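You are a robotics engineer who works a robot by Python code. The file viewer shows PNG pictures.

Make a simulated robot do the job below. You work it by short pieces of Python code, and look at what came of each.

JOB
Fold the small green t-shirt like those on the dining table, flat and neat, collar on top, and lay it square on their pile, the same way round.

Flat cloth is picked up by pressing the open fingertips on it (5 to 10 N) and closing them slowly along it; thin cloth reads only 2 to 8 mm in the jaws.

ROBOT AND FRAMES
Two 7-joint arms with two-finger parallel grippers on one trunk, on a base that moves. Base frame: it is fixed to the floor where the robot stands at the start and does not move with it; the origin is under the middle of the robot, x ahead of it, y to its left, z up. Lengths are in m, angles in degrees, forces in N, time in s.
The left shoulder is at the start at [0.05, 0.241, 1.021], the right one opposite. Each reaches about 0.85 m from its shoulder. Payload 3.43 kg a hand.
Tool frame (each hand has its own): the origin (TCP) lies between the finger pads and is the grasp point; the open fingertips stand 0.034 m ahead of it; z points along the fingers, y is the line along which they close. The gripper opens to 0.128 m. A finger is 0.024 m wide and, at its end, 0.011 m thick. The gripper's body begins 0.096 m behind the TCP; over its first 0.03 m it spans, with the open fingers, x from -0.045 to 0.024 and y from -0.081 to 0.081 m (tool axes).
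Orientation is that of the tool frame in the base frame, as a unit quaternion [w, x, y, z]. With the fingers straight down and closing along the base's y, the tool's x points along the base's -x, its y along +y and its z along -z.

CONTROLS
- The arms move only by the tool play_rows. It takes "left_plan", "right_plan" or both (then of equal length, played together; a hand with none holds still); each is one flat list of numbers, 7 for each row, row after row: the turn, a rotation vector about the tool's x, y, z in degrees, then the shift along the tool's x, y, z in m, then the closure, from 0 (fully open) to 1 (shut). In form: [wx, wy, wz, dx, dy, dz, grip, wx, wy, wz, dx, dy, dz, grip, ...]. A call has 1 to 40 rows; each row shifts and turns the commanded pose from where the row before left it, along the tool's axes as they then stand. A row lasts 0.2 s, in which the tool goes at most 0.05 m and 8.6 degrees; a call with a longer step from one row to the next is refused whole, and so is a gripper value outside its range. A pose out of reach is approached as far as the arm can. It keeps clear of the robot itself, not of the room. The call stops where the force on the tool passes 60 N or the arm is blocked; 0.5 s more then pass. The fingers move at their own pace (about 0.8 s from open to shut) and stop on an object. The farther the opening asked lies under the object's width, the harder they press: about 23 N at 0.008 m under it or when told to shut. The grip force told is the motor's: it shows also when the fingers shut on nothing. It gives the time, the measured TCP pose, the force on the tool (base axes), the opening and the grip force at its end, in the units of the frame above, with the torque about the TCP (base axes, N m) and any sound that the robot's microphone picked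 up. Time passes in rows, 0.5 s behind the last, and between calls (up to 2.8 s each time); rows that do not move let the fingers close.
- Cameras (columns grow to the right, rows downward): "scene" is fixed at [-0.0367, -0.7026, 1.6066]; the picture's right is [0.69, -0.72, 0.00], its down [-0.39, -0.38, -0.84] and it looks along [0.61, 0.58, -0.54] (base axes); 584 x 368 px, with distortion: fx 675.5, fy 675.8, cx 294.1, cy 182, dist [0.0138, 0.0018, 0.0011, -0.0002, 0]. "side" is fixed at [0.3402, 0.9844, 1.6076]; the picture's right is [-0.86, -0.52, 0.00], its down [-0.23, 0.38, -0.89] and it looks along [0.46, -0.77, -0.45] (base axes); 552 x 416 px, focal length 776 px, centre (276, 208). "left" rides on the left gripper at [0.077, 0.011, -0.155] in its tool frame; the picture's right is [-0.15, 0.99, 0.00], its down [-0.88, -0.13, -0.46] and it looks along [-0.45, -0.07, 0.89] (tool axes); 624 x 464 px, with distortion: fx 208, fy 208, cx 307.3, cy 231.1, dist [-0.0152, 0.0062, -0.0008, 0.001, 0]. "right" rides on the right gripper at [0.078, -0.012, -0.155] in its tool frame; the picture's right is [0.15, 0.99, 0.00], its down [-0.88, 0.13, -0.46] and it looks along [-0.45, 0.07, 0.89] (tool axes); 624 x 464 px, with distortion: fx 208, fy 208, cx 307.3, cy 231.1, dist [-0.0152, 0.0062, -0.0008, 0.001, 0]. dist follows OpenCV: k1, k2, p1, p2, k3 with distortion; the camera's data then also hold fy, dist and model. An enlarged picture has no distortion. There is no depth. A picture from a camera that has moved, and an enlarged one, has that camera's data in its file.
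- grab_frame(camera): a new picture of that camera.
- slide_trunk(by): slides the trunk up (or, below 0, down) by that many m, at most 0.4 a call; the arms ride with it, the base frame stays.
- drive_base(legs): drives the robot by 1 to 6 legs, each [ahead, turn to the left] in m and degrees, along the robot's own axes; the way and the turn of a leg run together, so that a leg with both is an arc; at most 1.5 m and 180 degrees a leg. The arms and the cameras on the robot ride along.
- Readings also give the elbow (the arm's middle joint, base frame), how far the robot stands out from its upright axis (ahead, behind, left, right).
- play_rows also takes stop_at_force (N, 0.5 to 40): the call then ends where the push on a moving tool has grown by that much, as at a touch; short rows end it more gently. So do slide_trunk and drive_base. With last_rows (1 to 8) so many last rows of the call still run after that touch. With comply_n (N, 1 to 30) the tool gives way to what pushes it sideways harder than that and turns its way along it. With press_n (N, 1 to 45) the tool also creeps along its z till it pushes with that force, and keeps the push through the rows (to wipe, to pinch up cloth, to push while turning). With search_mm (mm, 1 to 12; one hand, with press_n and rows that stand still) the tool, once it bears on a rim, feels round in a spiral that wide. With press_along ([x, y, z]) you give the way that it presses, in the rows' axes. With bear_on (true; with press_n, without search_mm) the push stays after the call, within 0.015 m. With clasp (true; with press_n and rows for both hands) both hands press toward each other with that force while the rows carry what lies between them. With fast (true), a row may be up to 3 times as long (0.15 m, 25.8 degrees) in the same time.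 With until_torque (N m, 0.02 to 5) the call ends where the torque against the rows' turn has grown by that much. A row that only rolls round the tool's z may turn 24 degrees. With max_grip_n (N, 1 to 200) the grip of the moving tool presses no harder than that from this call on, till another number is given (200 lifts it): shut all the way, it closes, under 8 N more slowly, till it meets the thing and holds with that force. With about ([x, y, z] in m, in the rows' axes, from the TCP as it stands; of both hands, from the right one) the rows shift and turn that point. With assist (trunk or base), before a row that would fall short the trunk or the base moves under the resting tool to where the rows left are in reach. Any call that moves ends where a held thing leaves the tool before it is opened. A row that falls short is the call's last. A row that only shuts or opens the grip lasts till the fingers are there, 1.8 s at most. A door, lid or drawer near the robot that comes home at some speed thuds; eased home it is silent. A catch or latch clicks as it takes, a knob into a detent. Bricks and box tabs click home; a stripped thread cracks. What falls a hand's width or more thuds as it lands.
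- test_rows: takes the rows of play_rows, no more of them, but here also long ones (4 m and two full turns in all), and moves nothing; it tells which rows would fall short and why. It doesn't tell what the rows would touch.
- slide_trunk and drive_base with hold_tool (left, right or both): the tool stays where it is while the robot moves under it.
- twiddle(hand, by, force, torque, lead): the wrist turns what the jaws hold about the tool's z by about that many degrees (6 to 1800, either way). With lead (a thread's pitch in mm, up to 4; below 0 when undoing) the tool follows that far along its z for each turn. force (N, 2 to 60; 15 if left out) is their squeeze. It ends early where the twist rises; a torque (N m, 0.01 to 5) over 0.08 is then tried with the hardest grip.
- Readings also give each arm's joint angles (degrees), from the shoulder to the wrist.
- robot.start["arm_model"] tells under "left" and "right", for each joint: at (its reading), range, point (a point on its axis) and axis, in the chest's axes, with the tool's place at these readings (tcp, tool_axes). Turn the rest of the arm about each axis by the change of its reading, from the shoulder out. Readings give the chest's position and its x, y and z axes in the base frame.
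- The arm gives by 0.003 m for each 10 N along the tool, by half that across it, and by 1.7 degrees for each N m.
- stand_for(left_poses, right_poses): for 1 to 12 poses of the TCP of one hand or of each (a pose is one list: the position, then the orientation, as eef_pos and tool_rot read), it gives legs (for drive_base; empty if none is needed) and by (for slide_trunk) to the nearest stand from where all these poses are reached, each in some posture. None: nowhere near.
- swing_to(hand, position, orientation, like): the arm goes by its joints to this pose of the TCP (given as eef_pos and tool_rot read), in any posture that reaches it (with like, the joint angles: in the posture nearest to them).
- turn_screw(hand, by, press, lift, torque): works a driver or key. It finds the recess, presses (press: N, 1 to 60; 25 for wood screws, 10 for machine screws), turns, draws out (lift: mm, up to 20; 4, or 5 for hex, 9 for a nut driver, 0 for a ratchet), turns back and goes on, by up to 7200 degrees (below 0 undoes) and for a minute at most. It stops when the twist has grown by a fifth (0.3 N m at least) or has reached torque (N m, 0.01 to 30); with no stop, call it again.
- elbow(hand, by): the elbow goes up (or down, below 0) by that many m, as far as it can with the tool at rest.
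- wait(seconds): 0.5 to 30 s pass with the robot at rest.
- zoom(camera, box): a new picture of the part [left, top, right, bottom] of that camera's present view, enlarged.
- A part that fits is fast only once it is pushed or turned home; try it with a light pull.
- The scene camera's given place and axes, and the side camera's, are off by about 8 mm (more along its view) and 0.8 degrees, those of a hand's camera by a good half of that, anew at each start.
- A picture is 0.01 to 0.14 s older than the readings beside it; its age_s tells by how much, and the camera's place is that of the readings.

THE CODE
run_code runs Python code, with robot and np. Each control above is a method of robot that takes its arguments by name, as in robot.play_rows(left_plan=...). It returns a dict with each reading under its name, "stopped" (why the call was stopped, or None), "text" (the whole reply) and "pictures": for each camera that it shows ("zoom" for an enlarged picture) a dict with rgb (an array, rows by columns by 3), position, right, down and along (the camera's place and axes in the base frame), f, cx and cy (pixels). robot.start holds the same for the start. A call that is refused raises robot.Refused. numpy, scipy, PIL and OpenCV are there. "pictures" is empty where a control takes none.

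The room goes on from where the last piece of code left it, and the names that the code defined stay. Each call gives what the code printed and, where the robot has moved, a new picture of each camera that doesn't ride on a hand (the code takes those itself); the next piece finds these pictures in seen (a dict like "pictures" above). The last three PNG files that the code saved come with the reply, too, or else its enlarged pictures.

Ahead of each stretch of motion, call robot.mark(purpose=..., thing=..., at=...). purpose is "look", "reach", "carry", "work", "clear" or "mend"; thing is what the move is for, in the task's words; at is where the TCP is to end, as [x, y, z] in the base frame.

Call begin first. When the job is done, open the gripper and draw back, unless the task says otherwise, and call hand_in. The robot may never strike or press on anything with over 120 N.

Request:
begin()

```text
The code runs in /workdir/runs/start0.
t: 0.0
left_eef_pos: [0.4137, 0.1519, 0.9438]
left_tool_rot: [0.0, -0.001, 1.0, -0.001]
left_wrist_force: [0.0, 0.0, 0.0]
left_ft_torque: [0.0, 0.0, 0.0]
left_finger_gap: 0.1281
left_gripper_force: 0.1
left_joint angles: [116.5, 38.2, -93.7, 104.1, -66.6, 97.1, -113.2]
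left_elbow: [0.279, 0.417, 1.134]
right_eef_pos: [0.4048, -0.1735, 0.9441]
right_tool_rot: [0.0, 0.0, 1.0, 0.0]
right_wrist_force: [0.0, 0.0, 0.0]
right_ft_torque: [0.0, 0.0, 0.0]
right_finger_gap: 0.1281
right_gripper_force: 0.0
right_joint angles: [119.4, 42.3, -96.6, 107.1, -65.4, 96.4, -115.0]
right_elbow: [0.263, -0.435, 1.138]
trunk travel left (down, up): [-0.192, 0.209]
robot x, y, heading: [0.0007, 0.0019, -0.4]
stands out: [0.46, 0.28, 0.48, 0.5]
chest position: [-0.0, -0.0, 1.0212]
chest axes: [[1.0, 0.0, 0.0], [0.0, 1.0, 0.0], [0.0, 0.0, 1.0]]
at 0 s; pictures: scene, side
```

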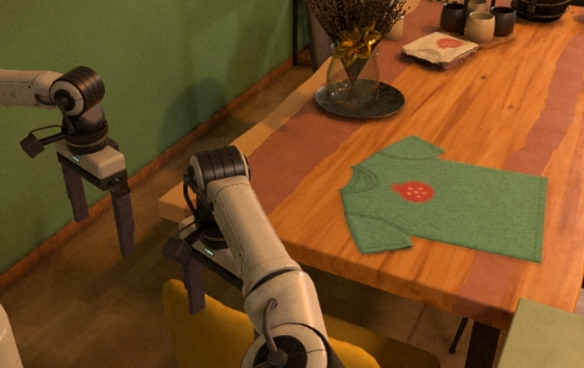

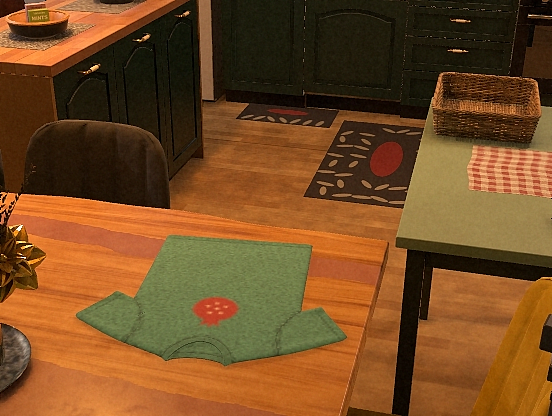

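```python
from PIL import Image
import json
print(robot.start.keys())
for k,v in robot.start.items():
    if k not in('pictures','text'): print(k,v)
for c,p in robot.start['pictures'].items():
    print(c,{k:v for k,v in p.items() if k!='rgb'})
z=robot.zoom(camera='scene',box=[390,15,490,80])
Image.fromarray(z['pictures']['zoom']['rgb']).save('z1.png')
print(z['text'])
z=robot.zoom(camera='scene',box=[320,120,570,280])
Image.fromarray(z['pictures']['zoom']['rgb']).save('z2.png')
z=robot.zoom(camera='side',box=[60,200,380,400])
Image.fromarray(z['pictures']['zoom']['rgb']).save('z3.png')
```

```text
dict_keys(['stopped', 'text', 't', 'left_eef_pos', 'left_tool_rot', 'left_wrist_force', 'left_ft_torque', 'left_finger_gap', 'left_gripper_force', 'left_joint angles', 'left_elbow', 'right_eef_pos', 'right_tool_rot', 'right_wrist_force', 'right_ft_torque', 'right_finger_gap', 'right_gripper_force', 'right_joint angles', 'right_elbow', 'trunk travel left (down, up)', 'robot x, y, heading', 'stands out', 'chest position', 'chest axes', 'pictures', 'arm_model'])
stopped None
t 0.0
left_eef_pos [0.4137, 0.1519, 0.9438]
left_tool_rot [0.0, -0.001, 1.0, -0.001]
left_wrist_force [0.0, 0.0, 0.0]
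left_ft_torque [0.0, 0.0, 0.0]
left_finger_gap 0.1281
left_gripper_force 0.1
left_joint angles [116.5, 38.2, -93.7, 104.1, -66.6, 97.1, -113.2]
left_elbow [0.279, 0.417, 1.134]
right_eef_pos [0.4048, -0.1735, 0.9441]
right_tool_rot [0.0, 0.0, 1.0, 0.0]
right_wrist_force [0.0, 0.0, 0.0]
right_ft_torque [0.0, 0.0, 0.0]
right_finger_gap 0.1281
right_gripper_force 0.0
right_joint angles [119.4, 42.3, -96.6, 107.1, -65.4, 96.4, -115.0]
right_elbow [0.263, -0.435, 1.138]
trunk travel left (down, up) [-0.192, 0.209]
robot x, y, heading [0.0007, 0.0019, -0.4]
stands out [0.46, 0.28, 0.48, 0.5]
chest position [-0.0, -0.0, 1.0212]
chest axes [[1.0, 0.0, 0.0], [0.0, 1.0, 0.0], [0.0, 0.0, 1.0]]
arm_model {'left': {'at': [116.52, 38.25, -93.73, 104.11, -66.6, 97.14, -113.2], 'range': [[-66.0, 170.0], [-23.0, 147.0], [-147.0, 147.0], [2.0, 144.0], [-164.0, 164.0], [-115.0, 115.0], [-172.0, 172.0]], 'point': [[0.05, 0.1768, 0.0], [0.05, 0.2412, 0.0], [0.1154, 0.2987, 0.0326], [0.2795, 0.4174, 0.1131], [0.3337, 0.3381, 0.133], [0.4138, 0.1523, 0.1586], [0.4138, 0.1522, 0.1036]], 'axis': [[0.0, -1.0, 0.0], [-0.4466, 0.0, 0.8948], [-0.7027, -0.6191, -0.3507], [0.4096, 0.0511, -0.9109], [-0.3929, 0.911, -0.1255], [0.9183, 0.396, -0.001], [0.0004, 0.0015, 1.0]], 'slides': [False, False, False, False, False, False, False], 'tcp': [0.4137, 0.1519, -0.0774], 'tool_axes': [[-1.0, -0.0023, 0.0004], [-0.0023, 1.0, -0.0015], [-0.0004, -0.0015, -1.0]]}, 'right': {'at': [119.39, 42.28, -96.55, 107.09, -65.35, 96.44, -115.05], 'range': [[-66.0, 170.0], [-23.0, 147.0], [-147.0, 147.0], [2.0, 144.0], [-164.0, 164.0], [-115.0, 115.0], [-172.0, 172.0]], 'point': [[0.05, -0.1767, 0.0], [0.05, -0.2411, 0.0], [0.11, -0.3037, 0.0338], [0.2626, -0.435, 0.1171], [0.3191, -0.3571, 0.1361], [0.4049, -0.1735, 0.1589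], [0.4049, -0.1735, 0.1039]], 'axis': [[0.0, -1.0, 0.0], [0.4907, 0.0, -0.8713], [0.6446, -0.6728, 0.363], [-0.4206, 0.0844, 0.9033], [0.4208, 0.9003, 0.1117], [-0.906, 0.4234, 0.0003], [-0.0004, -0.0003, -1.0]], 'slides': [False, False, False, False, False, False, False], 'tcp': [0.4048, -0.1736, -0.0771], 'tool_axes': [[-1.0, 0.0, 0.0004], [0.0, 1.0, -0.0003], [-0.0004, -0.0003, -1.0]]}}
scene {'position': array([-0.0367, -0.7026,  1.6066]), 'right': array([ 0.6925, -0.7214,  0.    ]), 'down': array([-0.3908, -0.3751, -0.8406]), 'along': array([ 0.6064,  0.5821, -0.5417]), 'f': 675.5, 'cx': 294.1, 'cy': 182.0, 'fy': 675.8, 'dist': array([ 0.0138,  0.0018,  0.0011, -0.0002,  0.    ]), 'model': 'radial', 'age_s': 0.128}
right {'position': array([ 0.3268, -0.1846,  1.1001]), 'right': array([-0.1472,  0.9891,  0.0016]), 'down': array([0.8812, 0.1304, 0.4543]), 'along': array([ 0.4491,  0.0682, -0.8908]), 'f': 208.0, 'cx': 307.3, 'cy': 231.1, 'fy': 208.0, 'dist': array([-0.0152,  0.0062, -0.0008,  0.001 ,  0.    ]), 'model': 'radial', 'age_s': 0.112}
left {'position': array([0.3365, 0.1633, 1.0996]), 'right': array([ 0.1431,  0.9898, -0.    ]), 'down': array([ 0.8817, -0.1275,  0.4541]), 'along': array([ 0.4495, -0.065 , -0.8909]), 'f': 208.0, 'cx': 307.3, 'cy': 231.1, 'fy': 208.0, 'dist': array([-0.0152,  0.0062, -0.0008,  0.001 ,  0.    ]), 'model': 'radial', 'age_s': 0.11}
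side {'position': array([0.3402, 0.9844, 1.6076]), 'right': array([-0.8572, -0.5151,  0.    ]), 'down': array([-0.2308,  0.3842, -0.8939]), 'along': array([ 0.4604, -0.7662, -0.4482]), 'f': 776.3, 'cx': 276.0, 'cy': 208.0, 'age_s': 0.1}
5.73 times; it has an f, cx and cy of its own
at 0 s; pictures: z1.png, z2.png, z3.png
```

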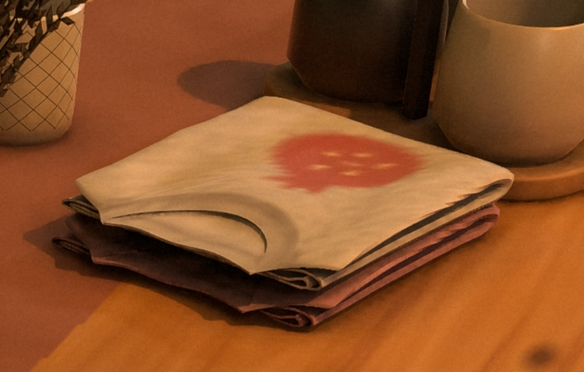

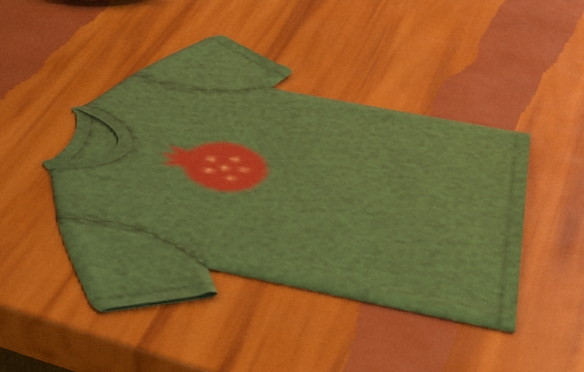

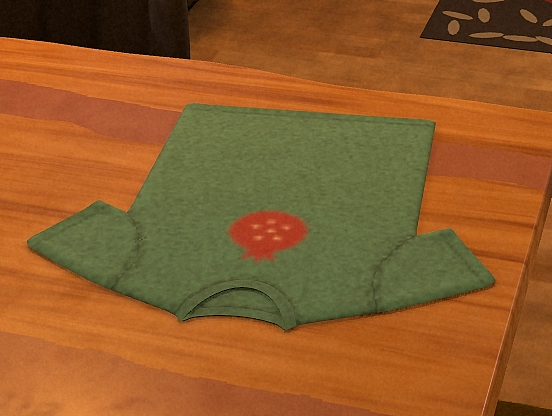

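```python
def save(p,name,scale=1):
    im=Image.fromarray(p['rgb'])
    if scale!=1: im=im.resize((int(im.width*scale),int(im.height*scale)),Image.LANCZOS)
    im.save(name)
z=robot.zoom(camera='scene',box=[395,25,485,78])
zp=z['pictures']['zoom']
save(zp,'z1.png',2.5)
save(robot.start['pictures']['left'],'l.png',1.5)
save(robot.start['pictures']['right'],'r.png',1.5)
```

```text
at 0 s; pictures: z1.png, l.png, r.png
```

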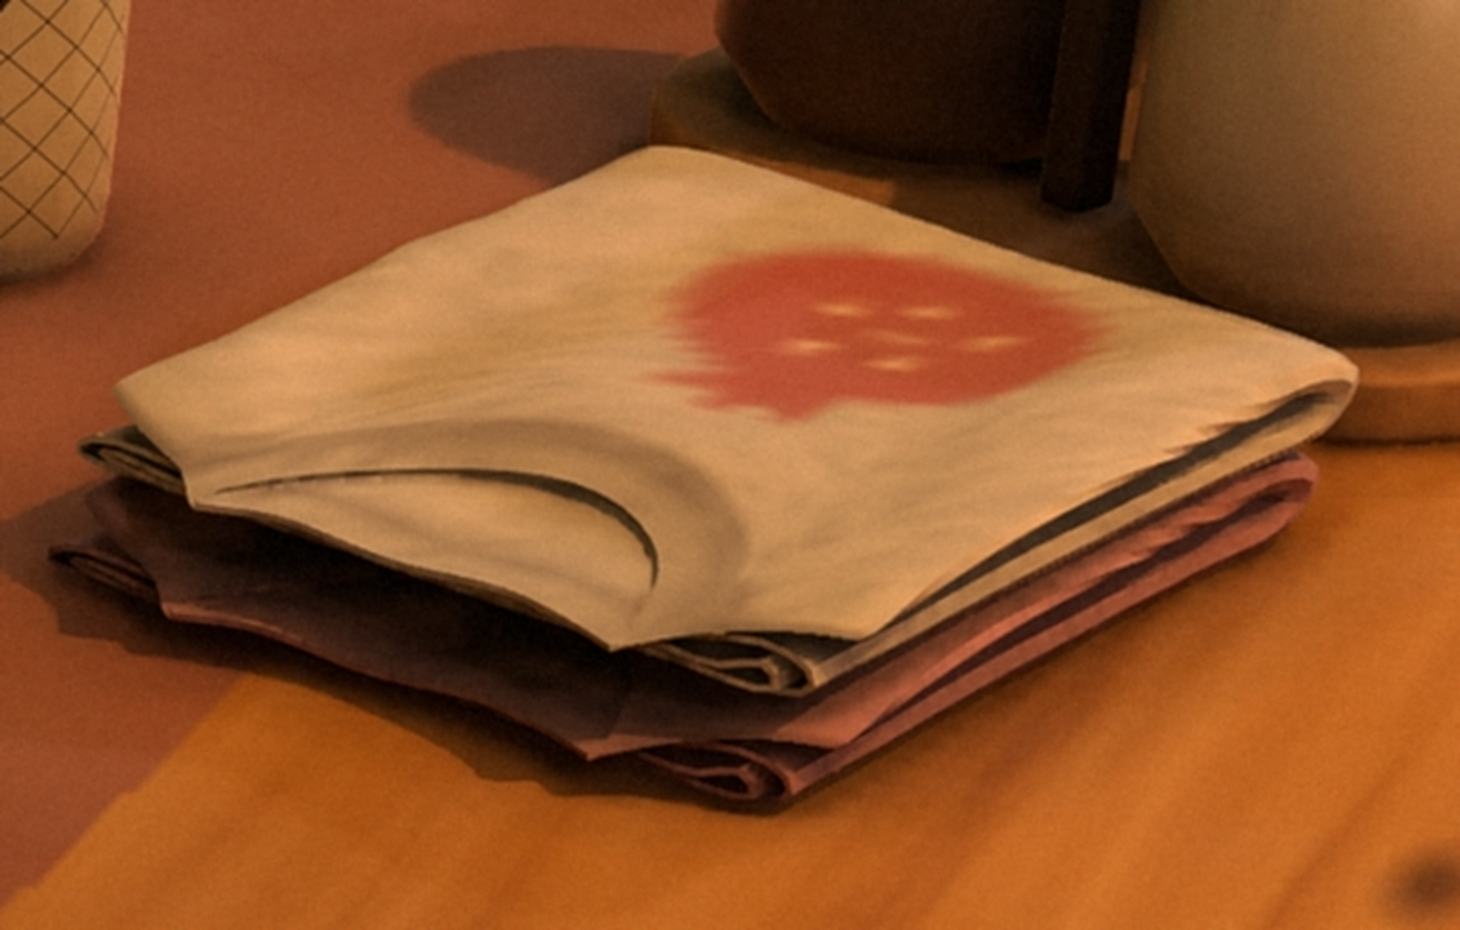

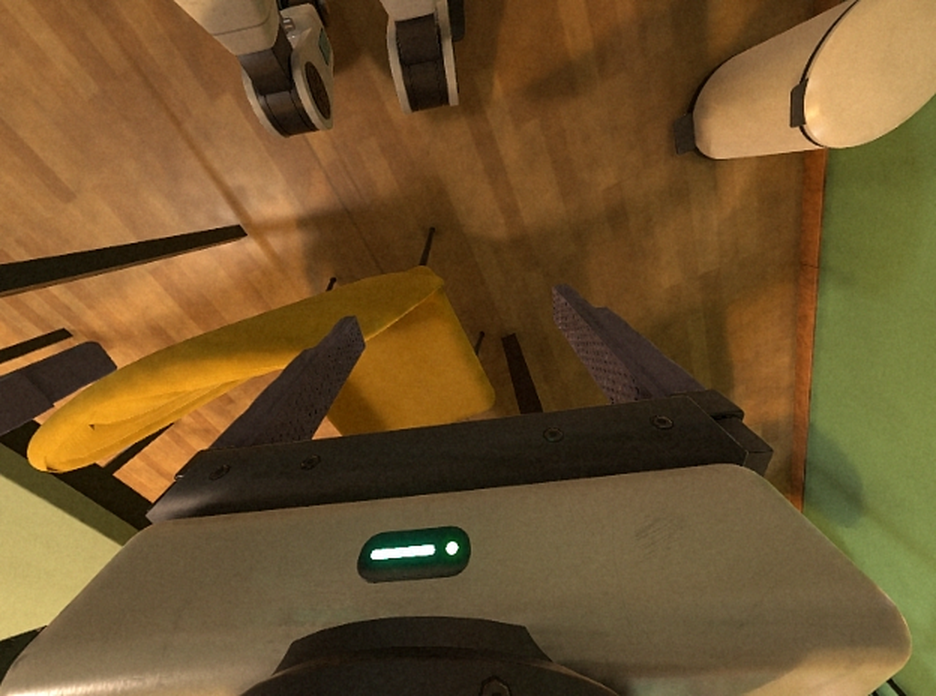

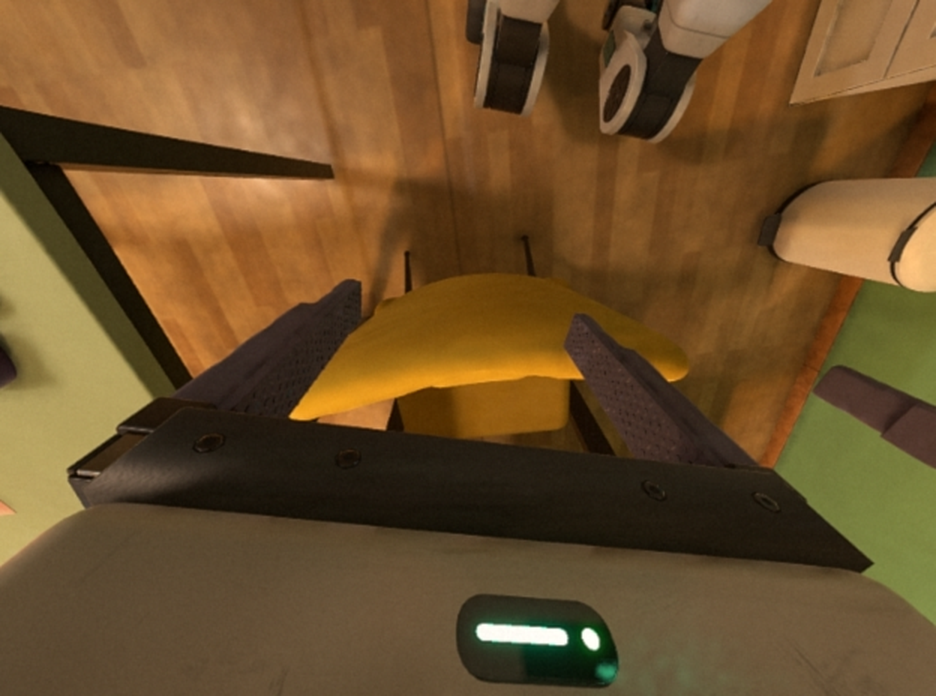

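```python
import cv2
np.set_printoptions(precision=4,suppress=True,linewidth=150)
def ray(p,u,v):
    f=p['f']; fy=p.get('fy',f)
    if 'dist' in p and p['dist'] is not None:
        K=np.array([[f,0,p['cx']],[0,fy,p['cy']],[0,0,1]])
        xy=cv2.undistortPoints(np.array([[[u,v]]],float),K,np.array(p['dist'],float))[0,0]
    else: xy=((u-p['cx'])/f,(v-p['cy'])/fy)
    d=np.array(p['right'])*xy[0]+np.array(p['down'])*xy[1]+np.array(p['along'])
    return np.array(p['position']),d/np.linalg.norm(d)
def hit(p,u,v,z):
    o,d=ray(p,u,v); return o+d*(z-o[2])/d[2]
def tri(*obs):
    A=np.zeros((3,3));b=np.zeros(3)
    R=[ray(*o) for o in obs]
    for o,d in R:
        M=np.eye(3)-np.outer(d,d);A+=M;b+=M@o
    x=np.linalg.solve(A,b)
    return x,[round(float(np.linalg.norm(np.cross(x-o,d))),4) for o,d in R]
def proj(p,X):
    X=np.atleast_2d(X)-np.array(p['position'])
    c=np.c_[X@np.array(p['right']),X@np.array(p['down']),X@np.array(p['along'])]
    f=p['f']; fy=p.get('fy',f)
    K=np.array([[f,0,p['cx']],[0,fy,p['cy']],[0,0,1]])
    d=np.array(p['dist'],float) if p.get('dist') is not None else np.zeros(5)
    uv,_=cv2.projectPoints(c.astype(float),np.zeros(3),np.zeros(3),K,d)
    return uv[:,0,:]
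A=robot.zoom(camera='scene',box=[320,120,570,280])['pictures']['zoom']
B=robot.zoom(camera='side',box=[60,200,380,400])['pictures']['zoom']
print({k:v for k,v in A.items() if k!='rgb'},A['rgb'].shape)
print({k:v for k,v in B.items() if k!='rgb'},B['rgb'].shape)
pairs={'hem_far':((530,133),(186,104)),'hem_near':((515,332),(436,122)),'slv_far_top':((219,36),(26,243)),'slv_far_bot':((292,71),(99,200)),
'slv_near_top':((99,312),(496,283)),'slv_near_bot':((217,292),(452,228)),'col_far':((73,108),(180,321)),'col_near':((43,163),(288,331)),'print':((222,166),(268,230)),
'pit_far':((277,89),(128,213)),'pit_near':((210,270),(417,235))}
P={}
for k,(a,b) in pairs.items():
    P[k],e=tri((A,*a),(B,*b)); print(k,P[k],e)
save(A,'a.png',2);save(B,'b.png',2)
```

```text
{'position': array([-0.0367, -0.7026,  1.6066]), 'right': array([ 0.6925, -0.7214,  0.    ]), 'down': array([-0.3908, -0.3751, -0.8406]), 'along': array([ 0.6064,  0.5821, -0.5417]), 'f': 1573.0, 'cx': -58.7, 'cy': 144.2, 'age_s': 0.128} (372, 584, 3)
{'position': array([0.3402, 0.9844, 1.6076]), 'right': array([-0.8572, -0.5151,  0.    ]), 'down': array([-0.2308,  0.3842, -0.8939]), 'along': array([ 0.4604, -0.7662, -0.4482]), 'f': 1339.1, 'cx': 372.6, 'cy': 57.2, 'age_s': 0.1} (416, 552, 3)
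hem_far [ 1.3374 -0.2061  0.7648] [0.0051, 0.0051]
hem_near [ 1.0394 -0.3407  0.7608] [0.0038, 0.0038]
slv_far_top [1.2882 0.137  0.7653] [0.0061, 0.0061]
slv_far_bot [1.2747 0.0331 0.7679] [0.0063, 0.0063]
slv_near_top [ 0.8199 -0.0712  0.7599] [0.0045, 0.0045]
slv_near_bot [ 0.9053 -0.1317  0.7654] [0.0037, 0.0037]
col_far [1.0596 0.1566 0.7639] [0.0062, 0.0062]
col_near [0.9596 0.1119 0.763 ] [0.0051, 0.0051]
print [ 1.0746 -0.0188  0.7661] [0.0066, 0.0066]
pit_far [1.2379 0.0278 0.7617] [0.0044, 0.0044]
pit_near [ 0.9342 -0.1049  0.7603] [0.0048, 0.0048]
at 0 s; pictures: a.png, b.png
```

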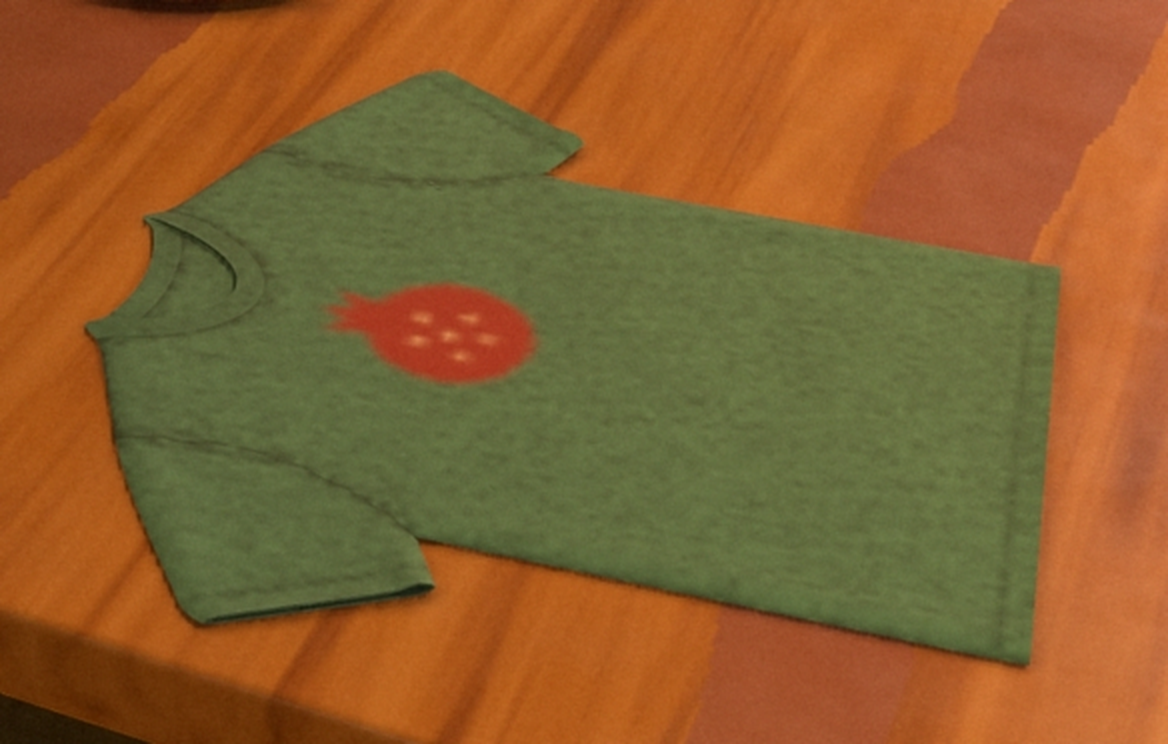

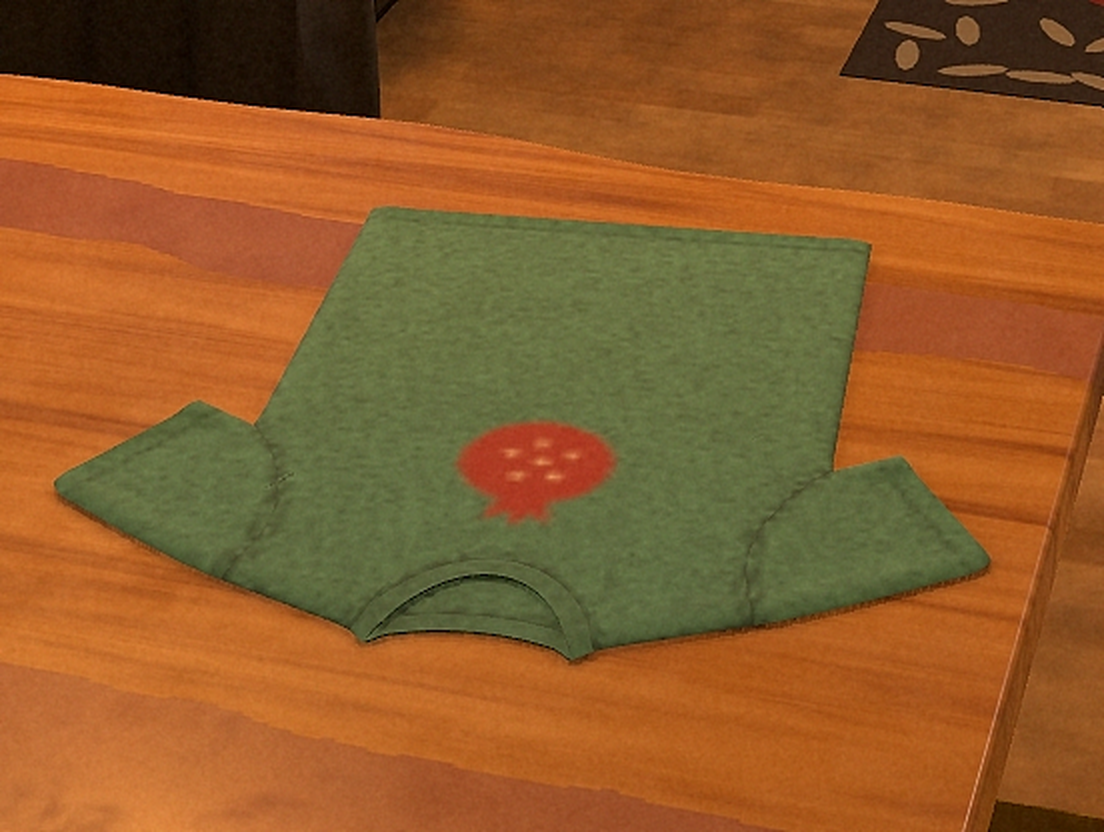

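```python
def topdown(p,x0,x1,y0,y1,z,res=0.002,grid=0.1):
    # picture: up = +x, left = +y
    xs=np.arange(x1,x0,-res); ys=np.arange(y1,y0,-res)
    X,Y=np.meshgrid(xs,ys,indexing='ij')
    pts=np.c_[X.ravel(),Y.ravel(),np.full(X.size,z)]
    uv=proj(p,pts).astype(np.float32)
    dep=(pts-np.array(p['position']))@np.array(p['along'])
    uv[dep<0.02]=-10
    im=cv2.remap(np.ascontiguousarray(p['rgb']),uv[:,0].reshape(X.shape),uv[:,1].reshape(X.shape),cv2.INTER_CUBIC)
    if grid:
        ov=im.copy()
        for gx in np.arange(np.ceil(x0/grid)*grid,x1,grid):
            r=int(round((x1-gx)/res)); cv2.line(ov,(0,r),(im.shape[1],r),(255,255,255),1); cv2.putText(im,'%.2f'%gx,(2,r-2),0,0.4,(255,255,0),1);cv2.putText(ov,'%.2f'%gx,(2,r-2),0,0.4,(255,255,0),1)
        for gy in np.arange(np.ceil(y0/grid)*grid,y1,grid):
            c=int(round((y1-gy)/res)); cv2.line(ov,(c,0),(c,im.shape[0]),(255,255,255),1); cv2.putText(im,'%.2f'%gy,(c+2,12),0,0.4,(255,255,0),1);cv2.putText(ov,'%.2f'%gy,(c+2,12),0,0.4,(255,255,0),1)
        im=cv2.addWeighted(im,0.75,ov,0.25,0)
    return im
S=robot.start['pictures']
Image.fromarray(topdown(S['scene'],0.2,2.8,-0.9,1.3,0.76,0.0025,0.2)).save('a.png')
Image.fromarray(topdown(S['side'],0.2,2.8,-1.5,0.7,0.76,0.0025,0.2)).save('b.png')
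save(S['scene'],'c.png',2.5)
```

```text
at 0 s; pictures: a.png, b.png, c.png
```

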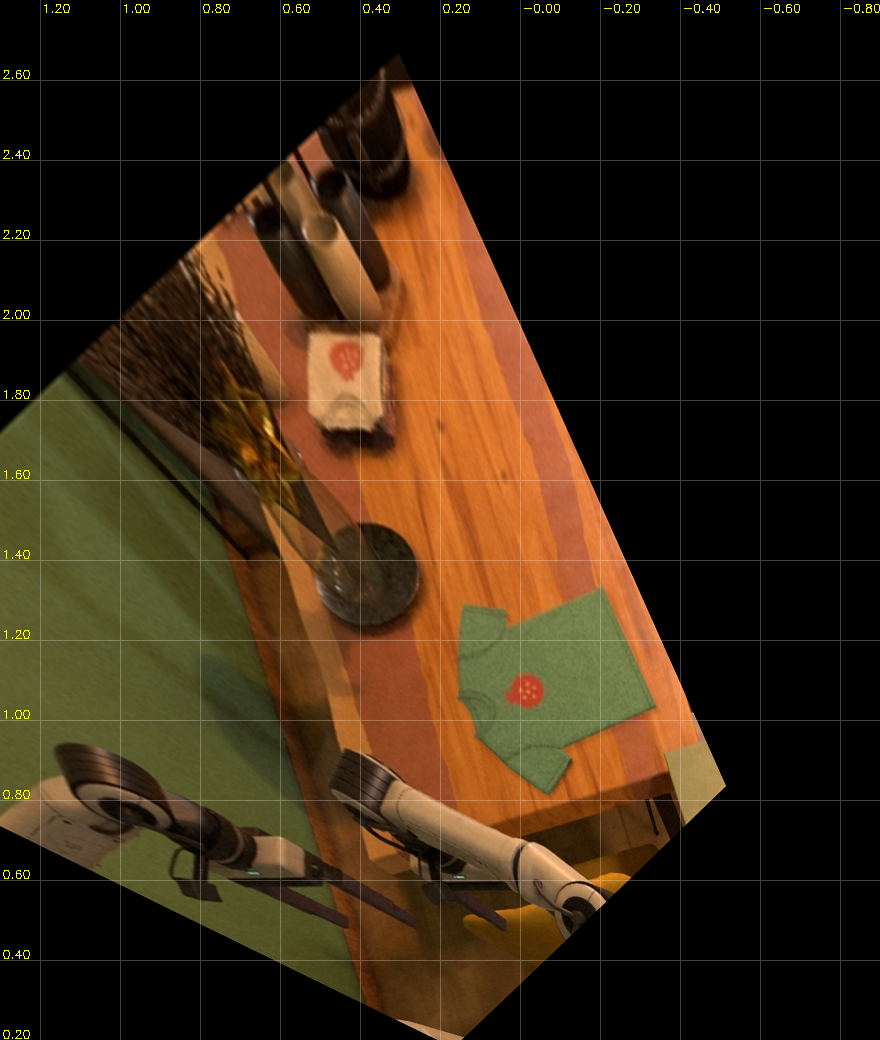

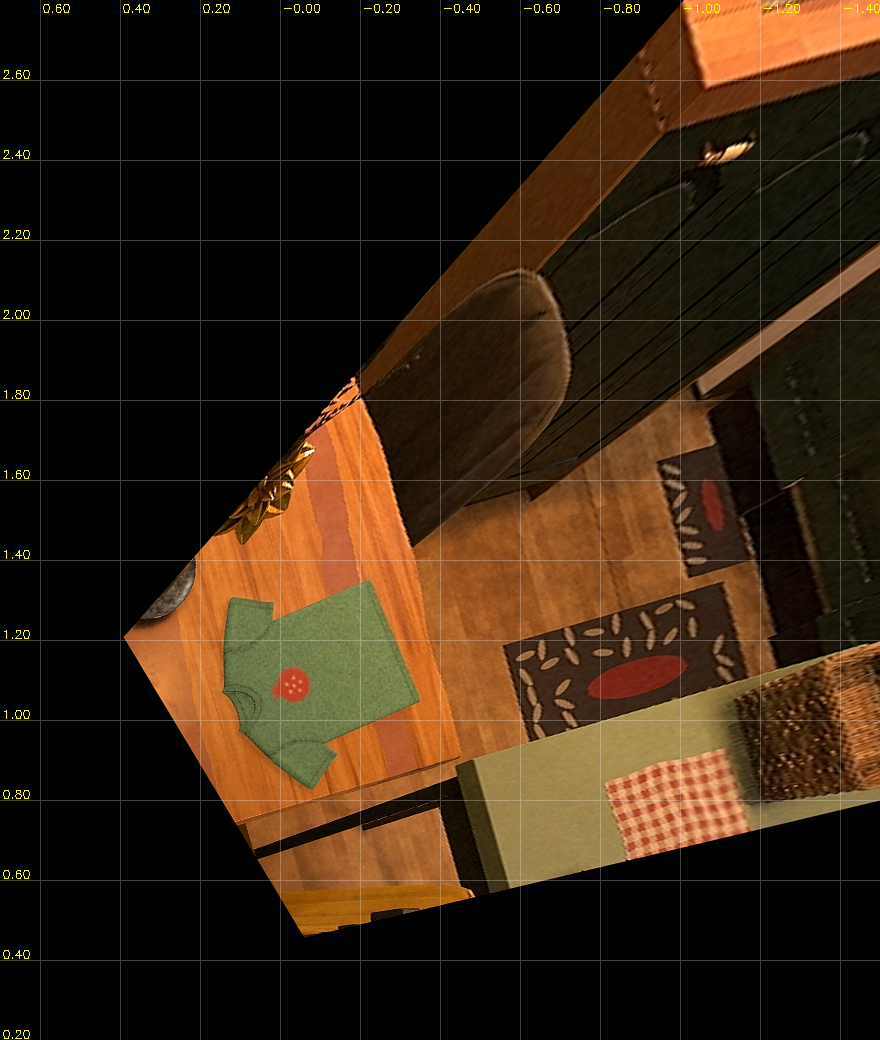

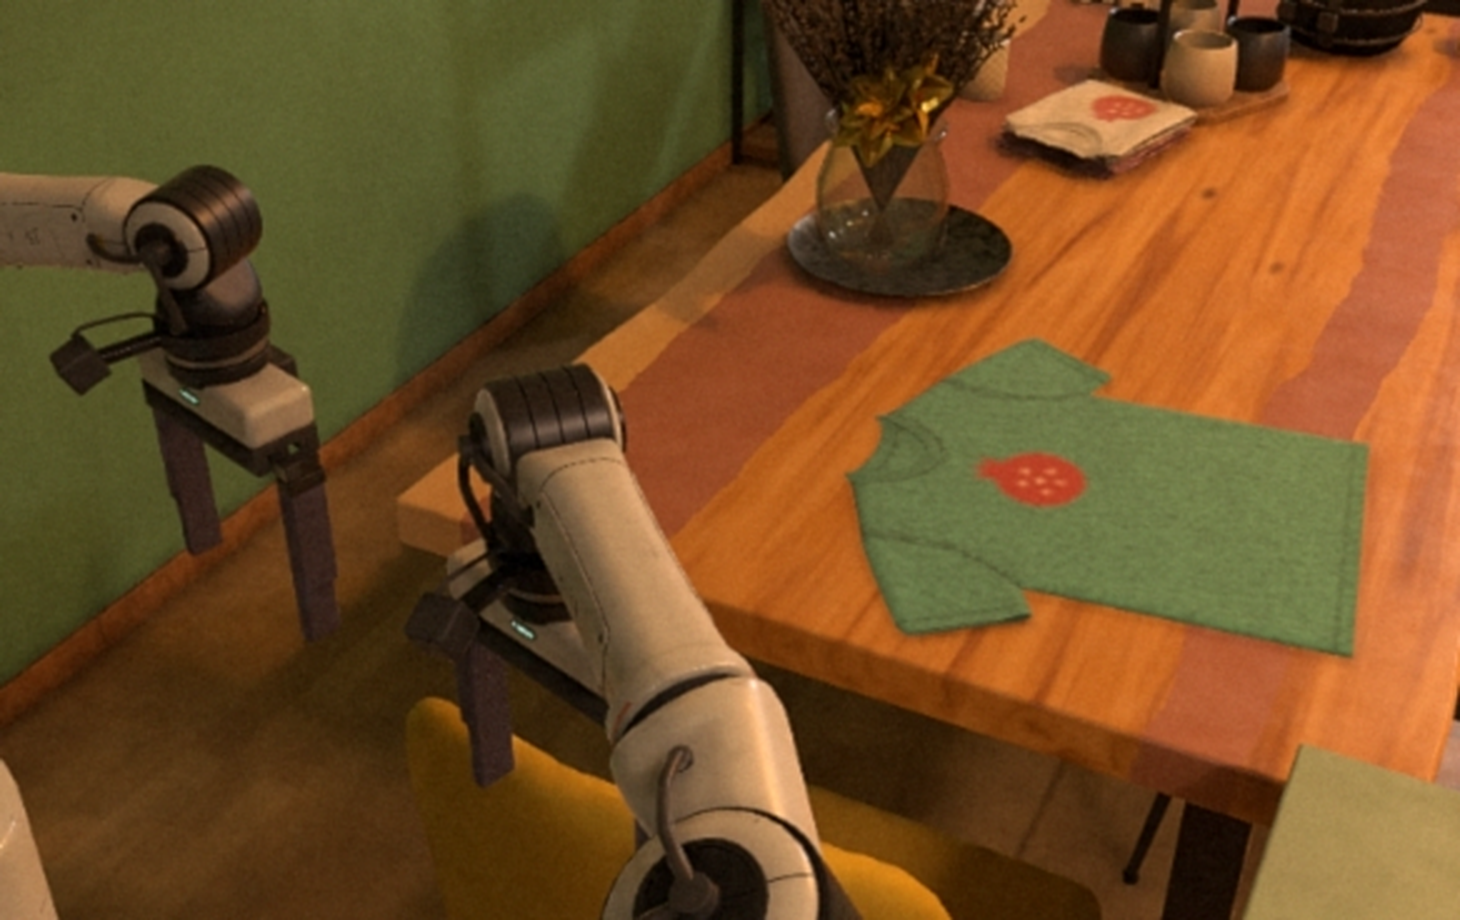

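```python
ims=[topdown(S[c],-1.5,3.5,-2.0,2.2,0.0,0.005,0.5) for c in ('scene','side','left','right')]
Image.fromarray(np.hstack(ims[:2])).save('a.png')
Image.fromarray(np.hstack(ims[2:])).save('b.png')
save(S['side'],'c.png',2.5)
```

```text
at 0 s; pictures: a.png, b.png, c.png
```

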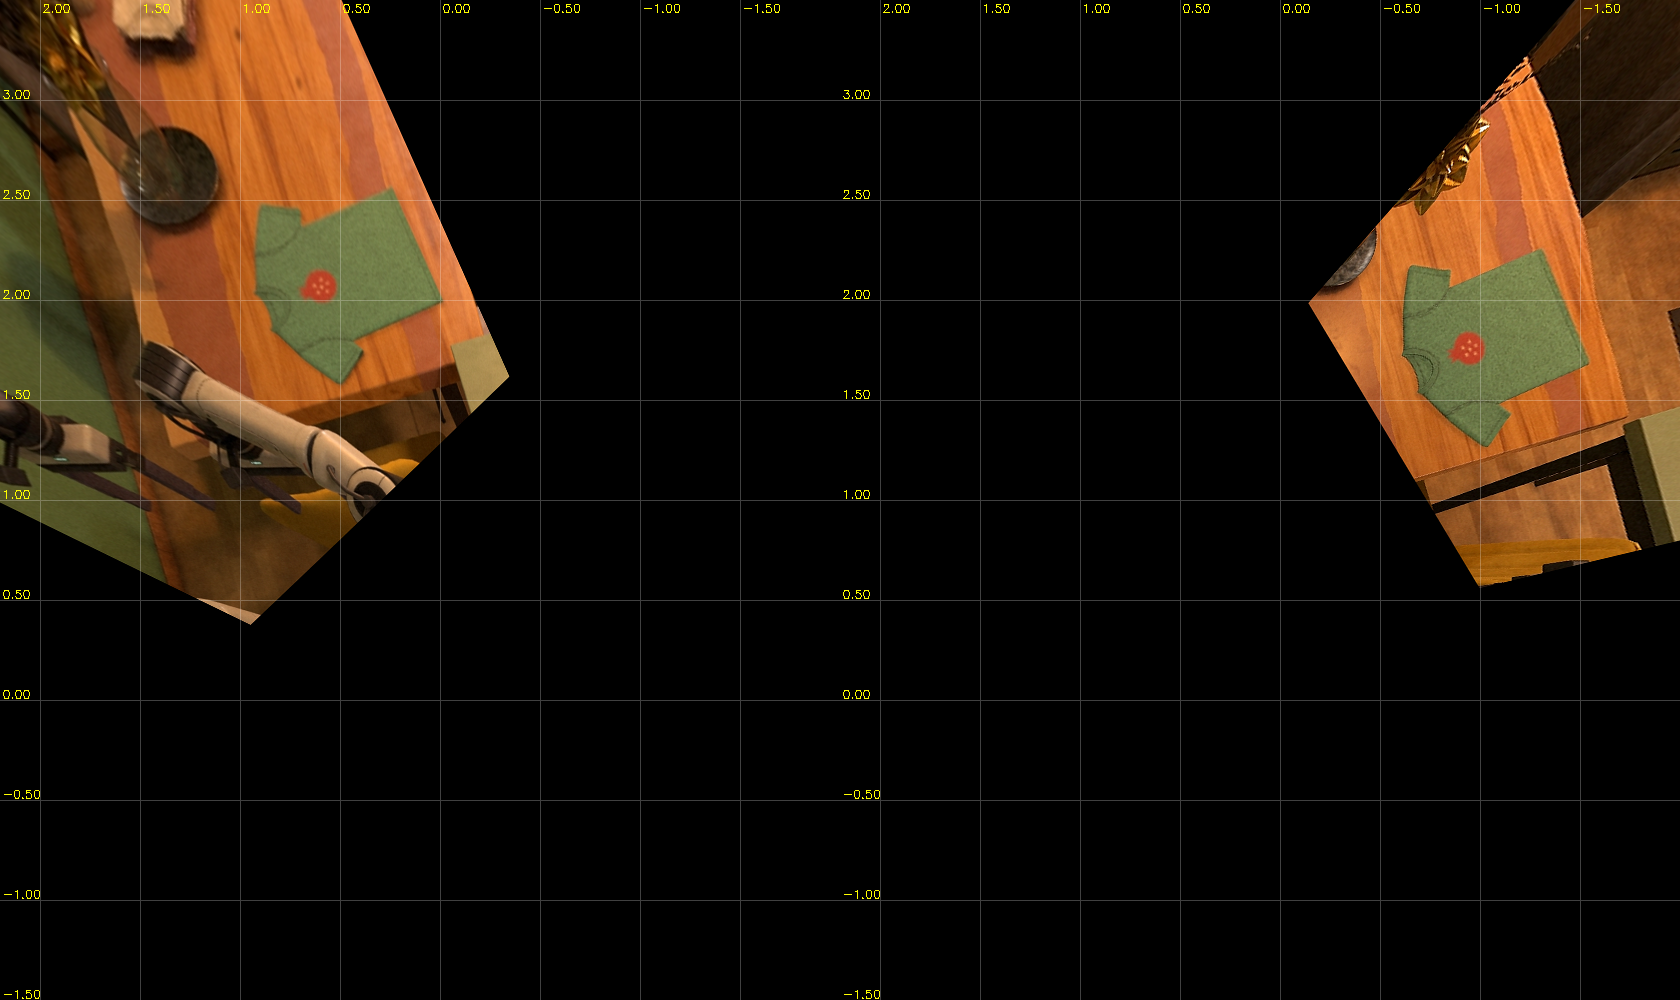

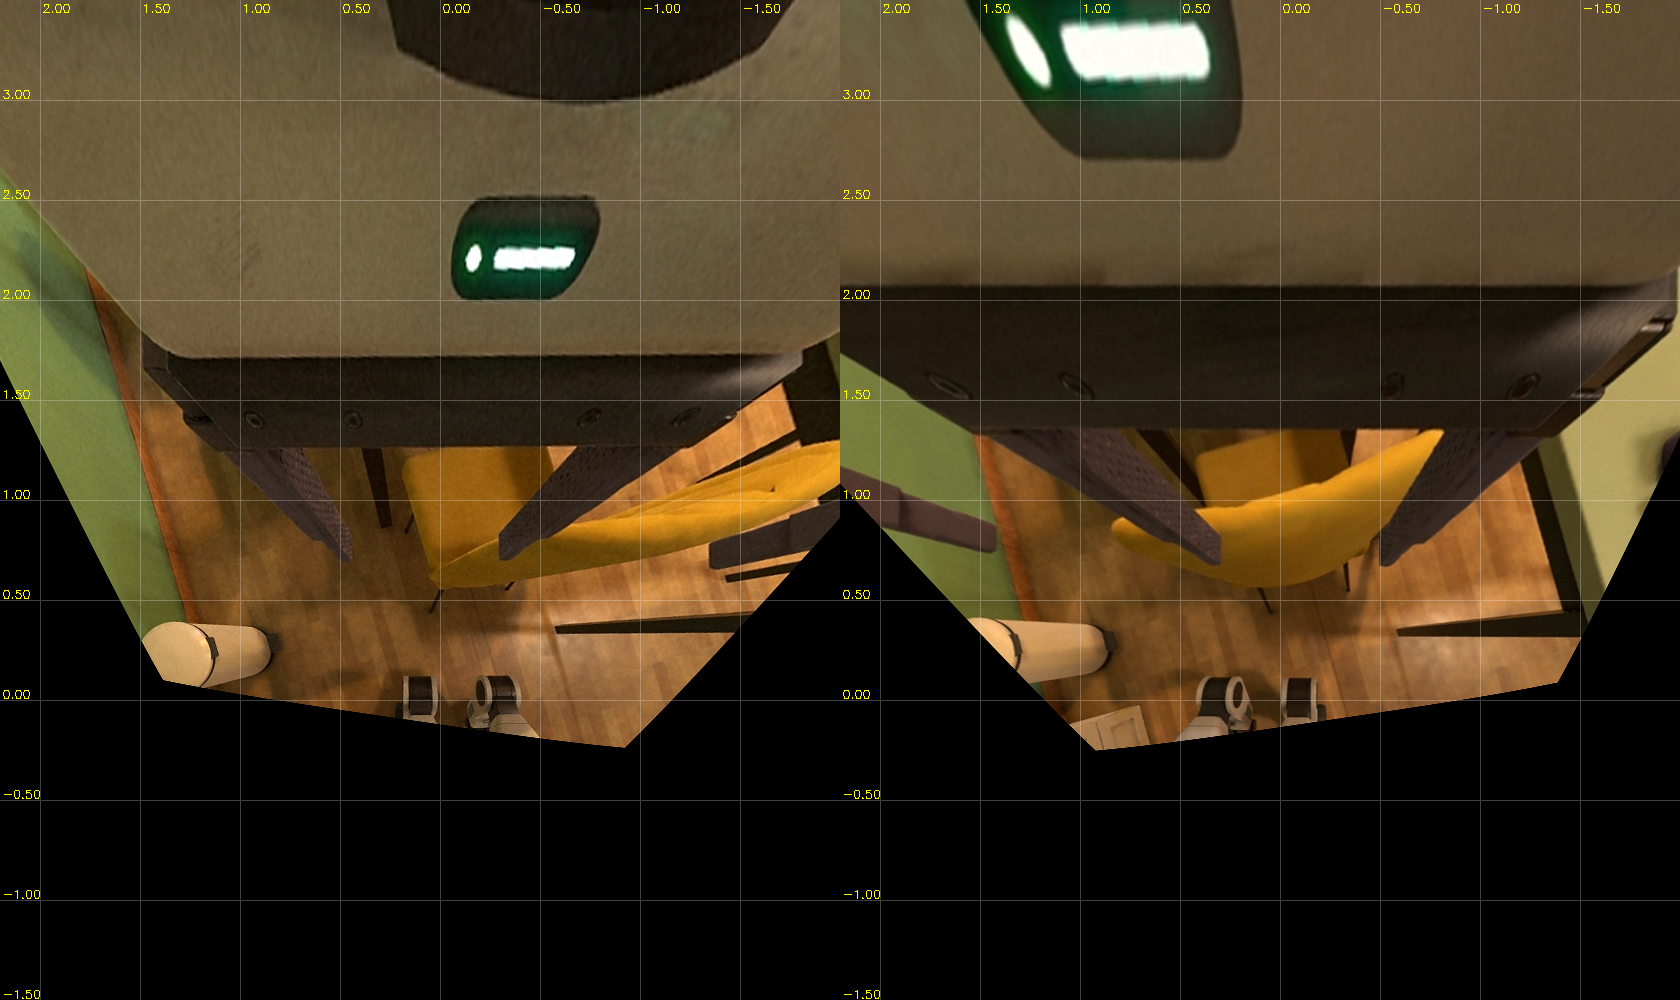

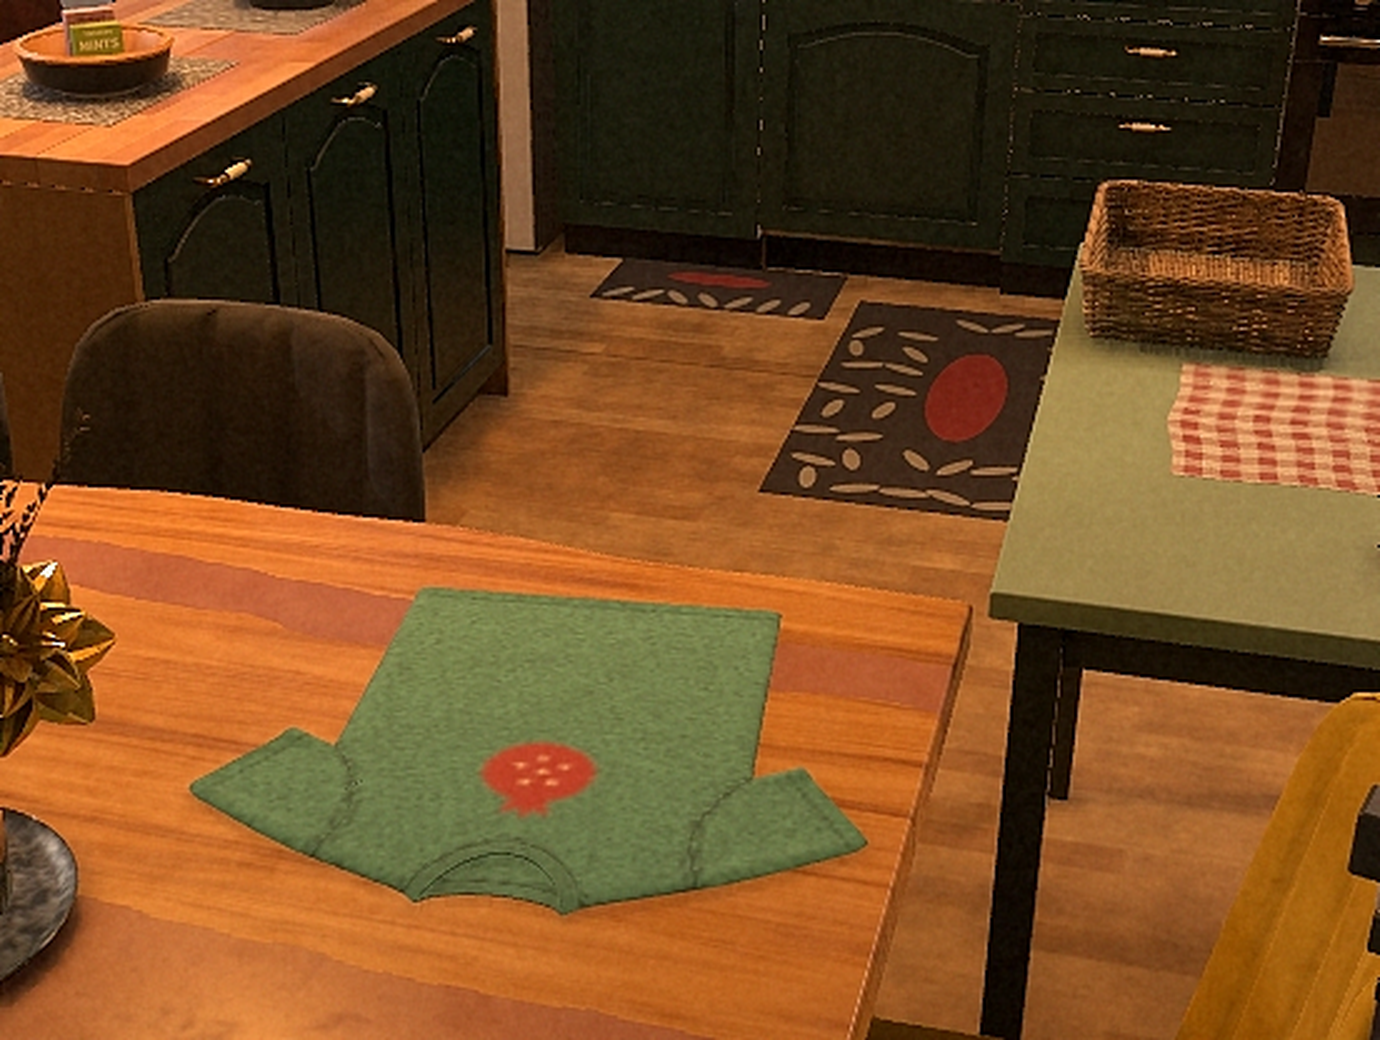

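```python
ZL=robot.zoom(camera='left',box=[120,0,624,240])['pictures']['zoom']
ZR=robot.zoom(camera='right',box=[220,0,624,280])['pictures']['zoom']
save(ZL,'a.png',2.5);save(ZR,'b.png',2.5)
print(ZL['rgb'].shape,ZR['rgb'].shape)
ZV=robot.zoom(camera='scene',box=[280,0,480,126])['pictures']['zoom']
save(ZV,'c.png',2.5)
```

```text
(458, 624, 3) (458, 624, 3)
at 0 s; pictures: a.png, b.png, c.png
```

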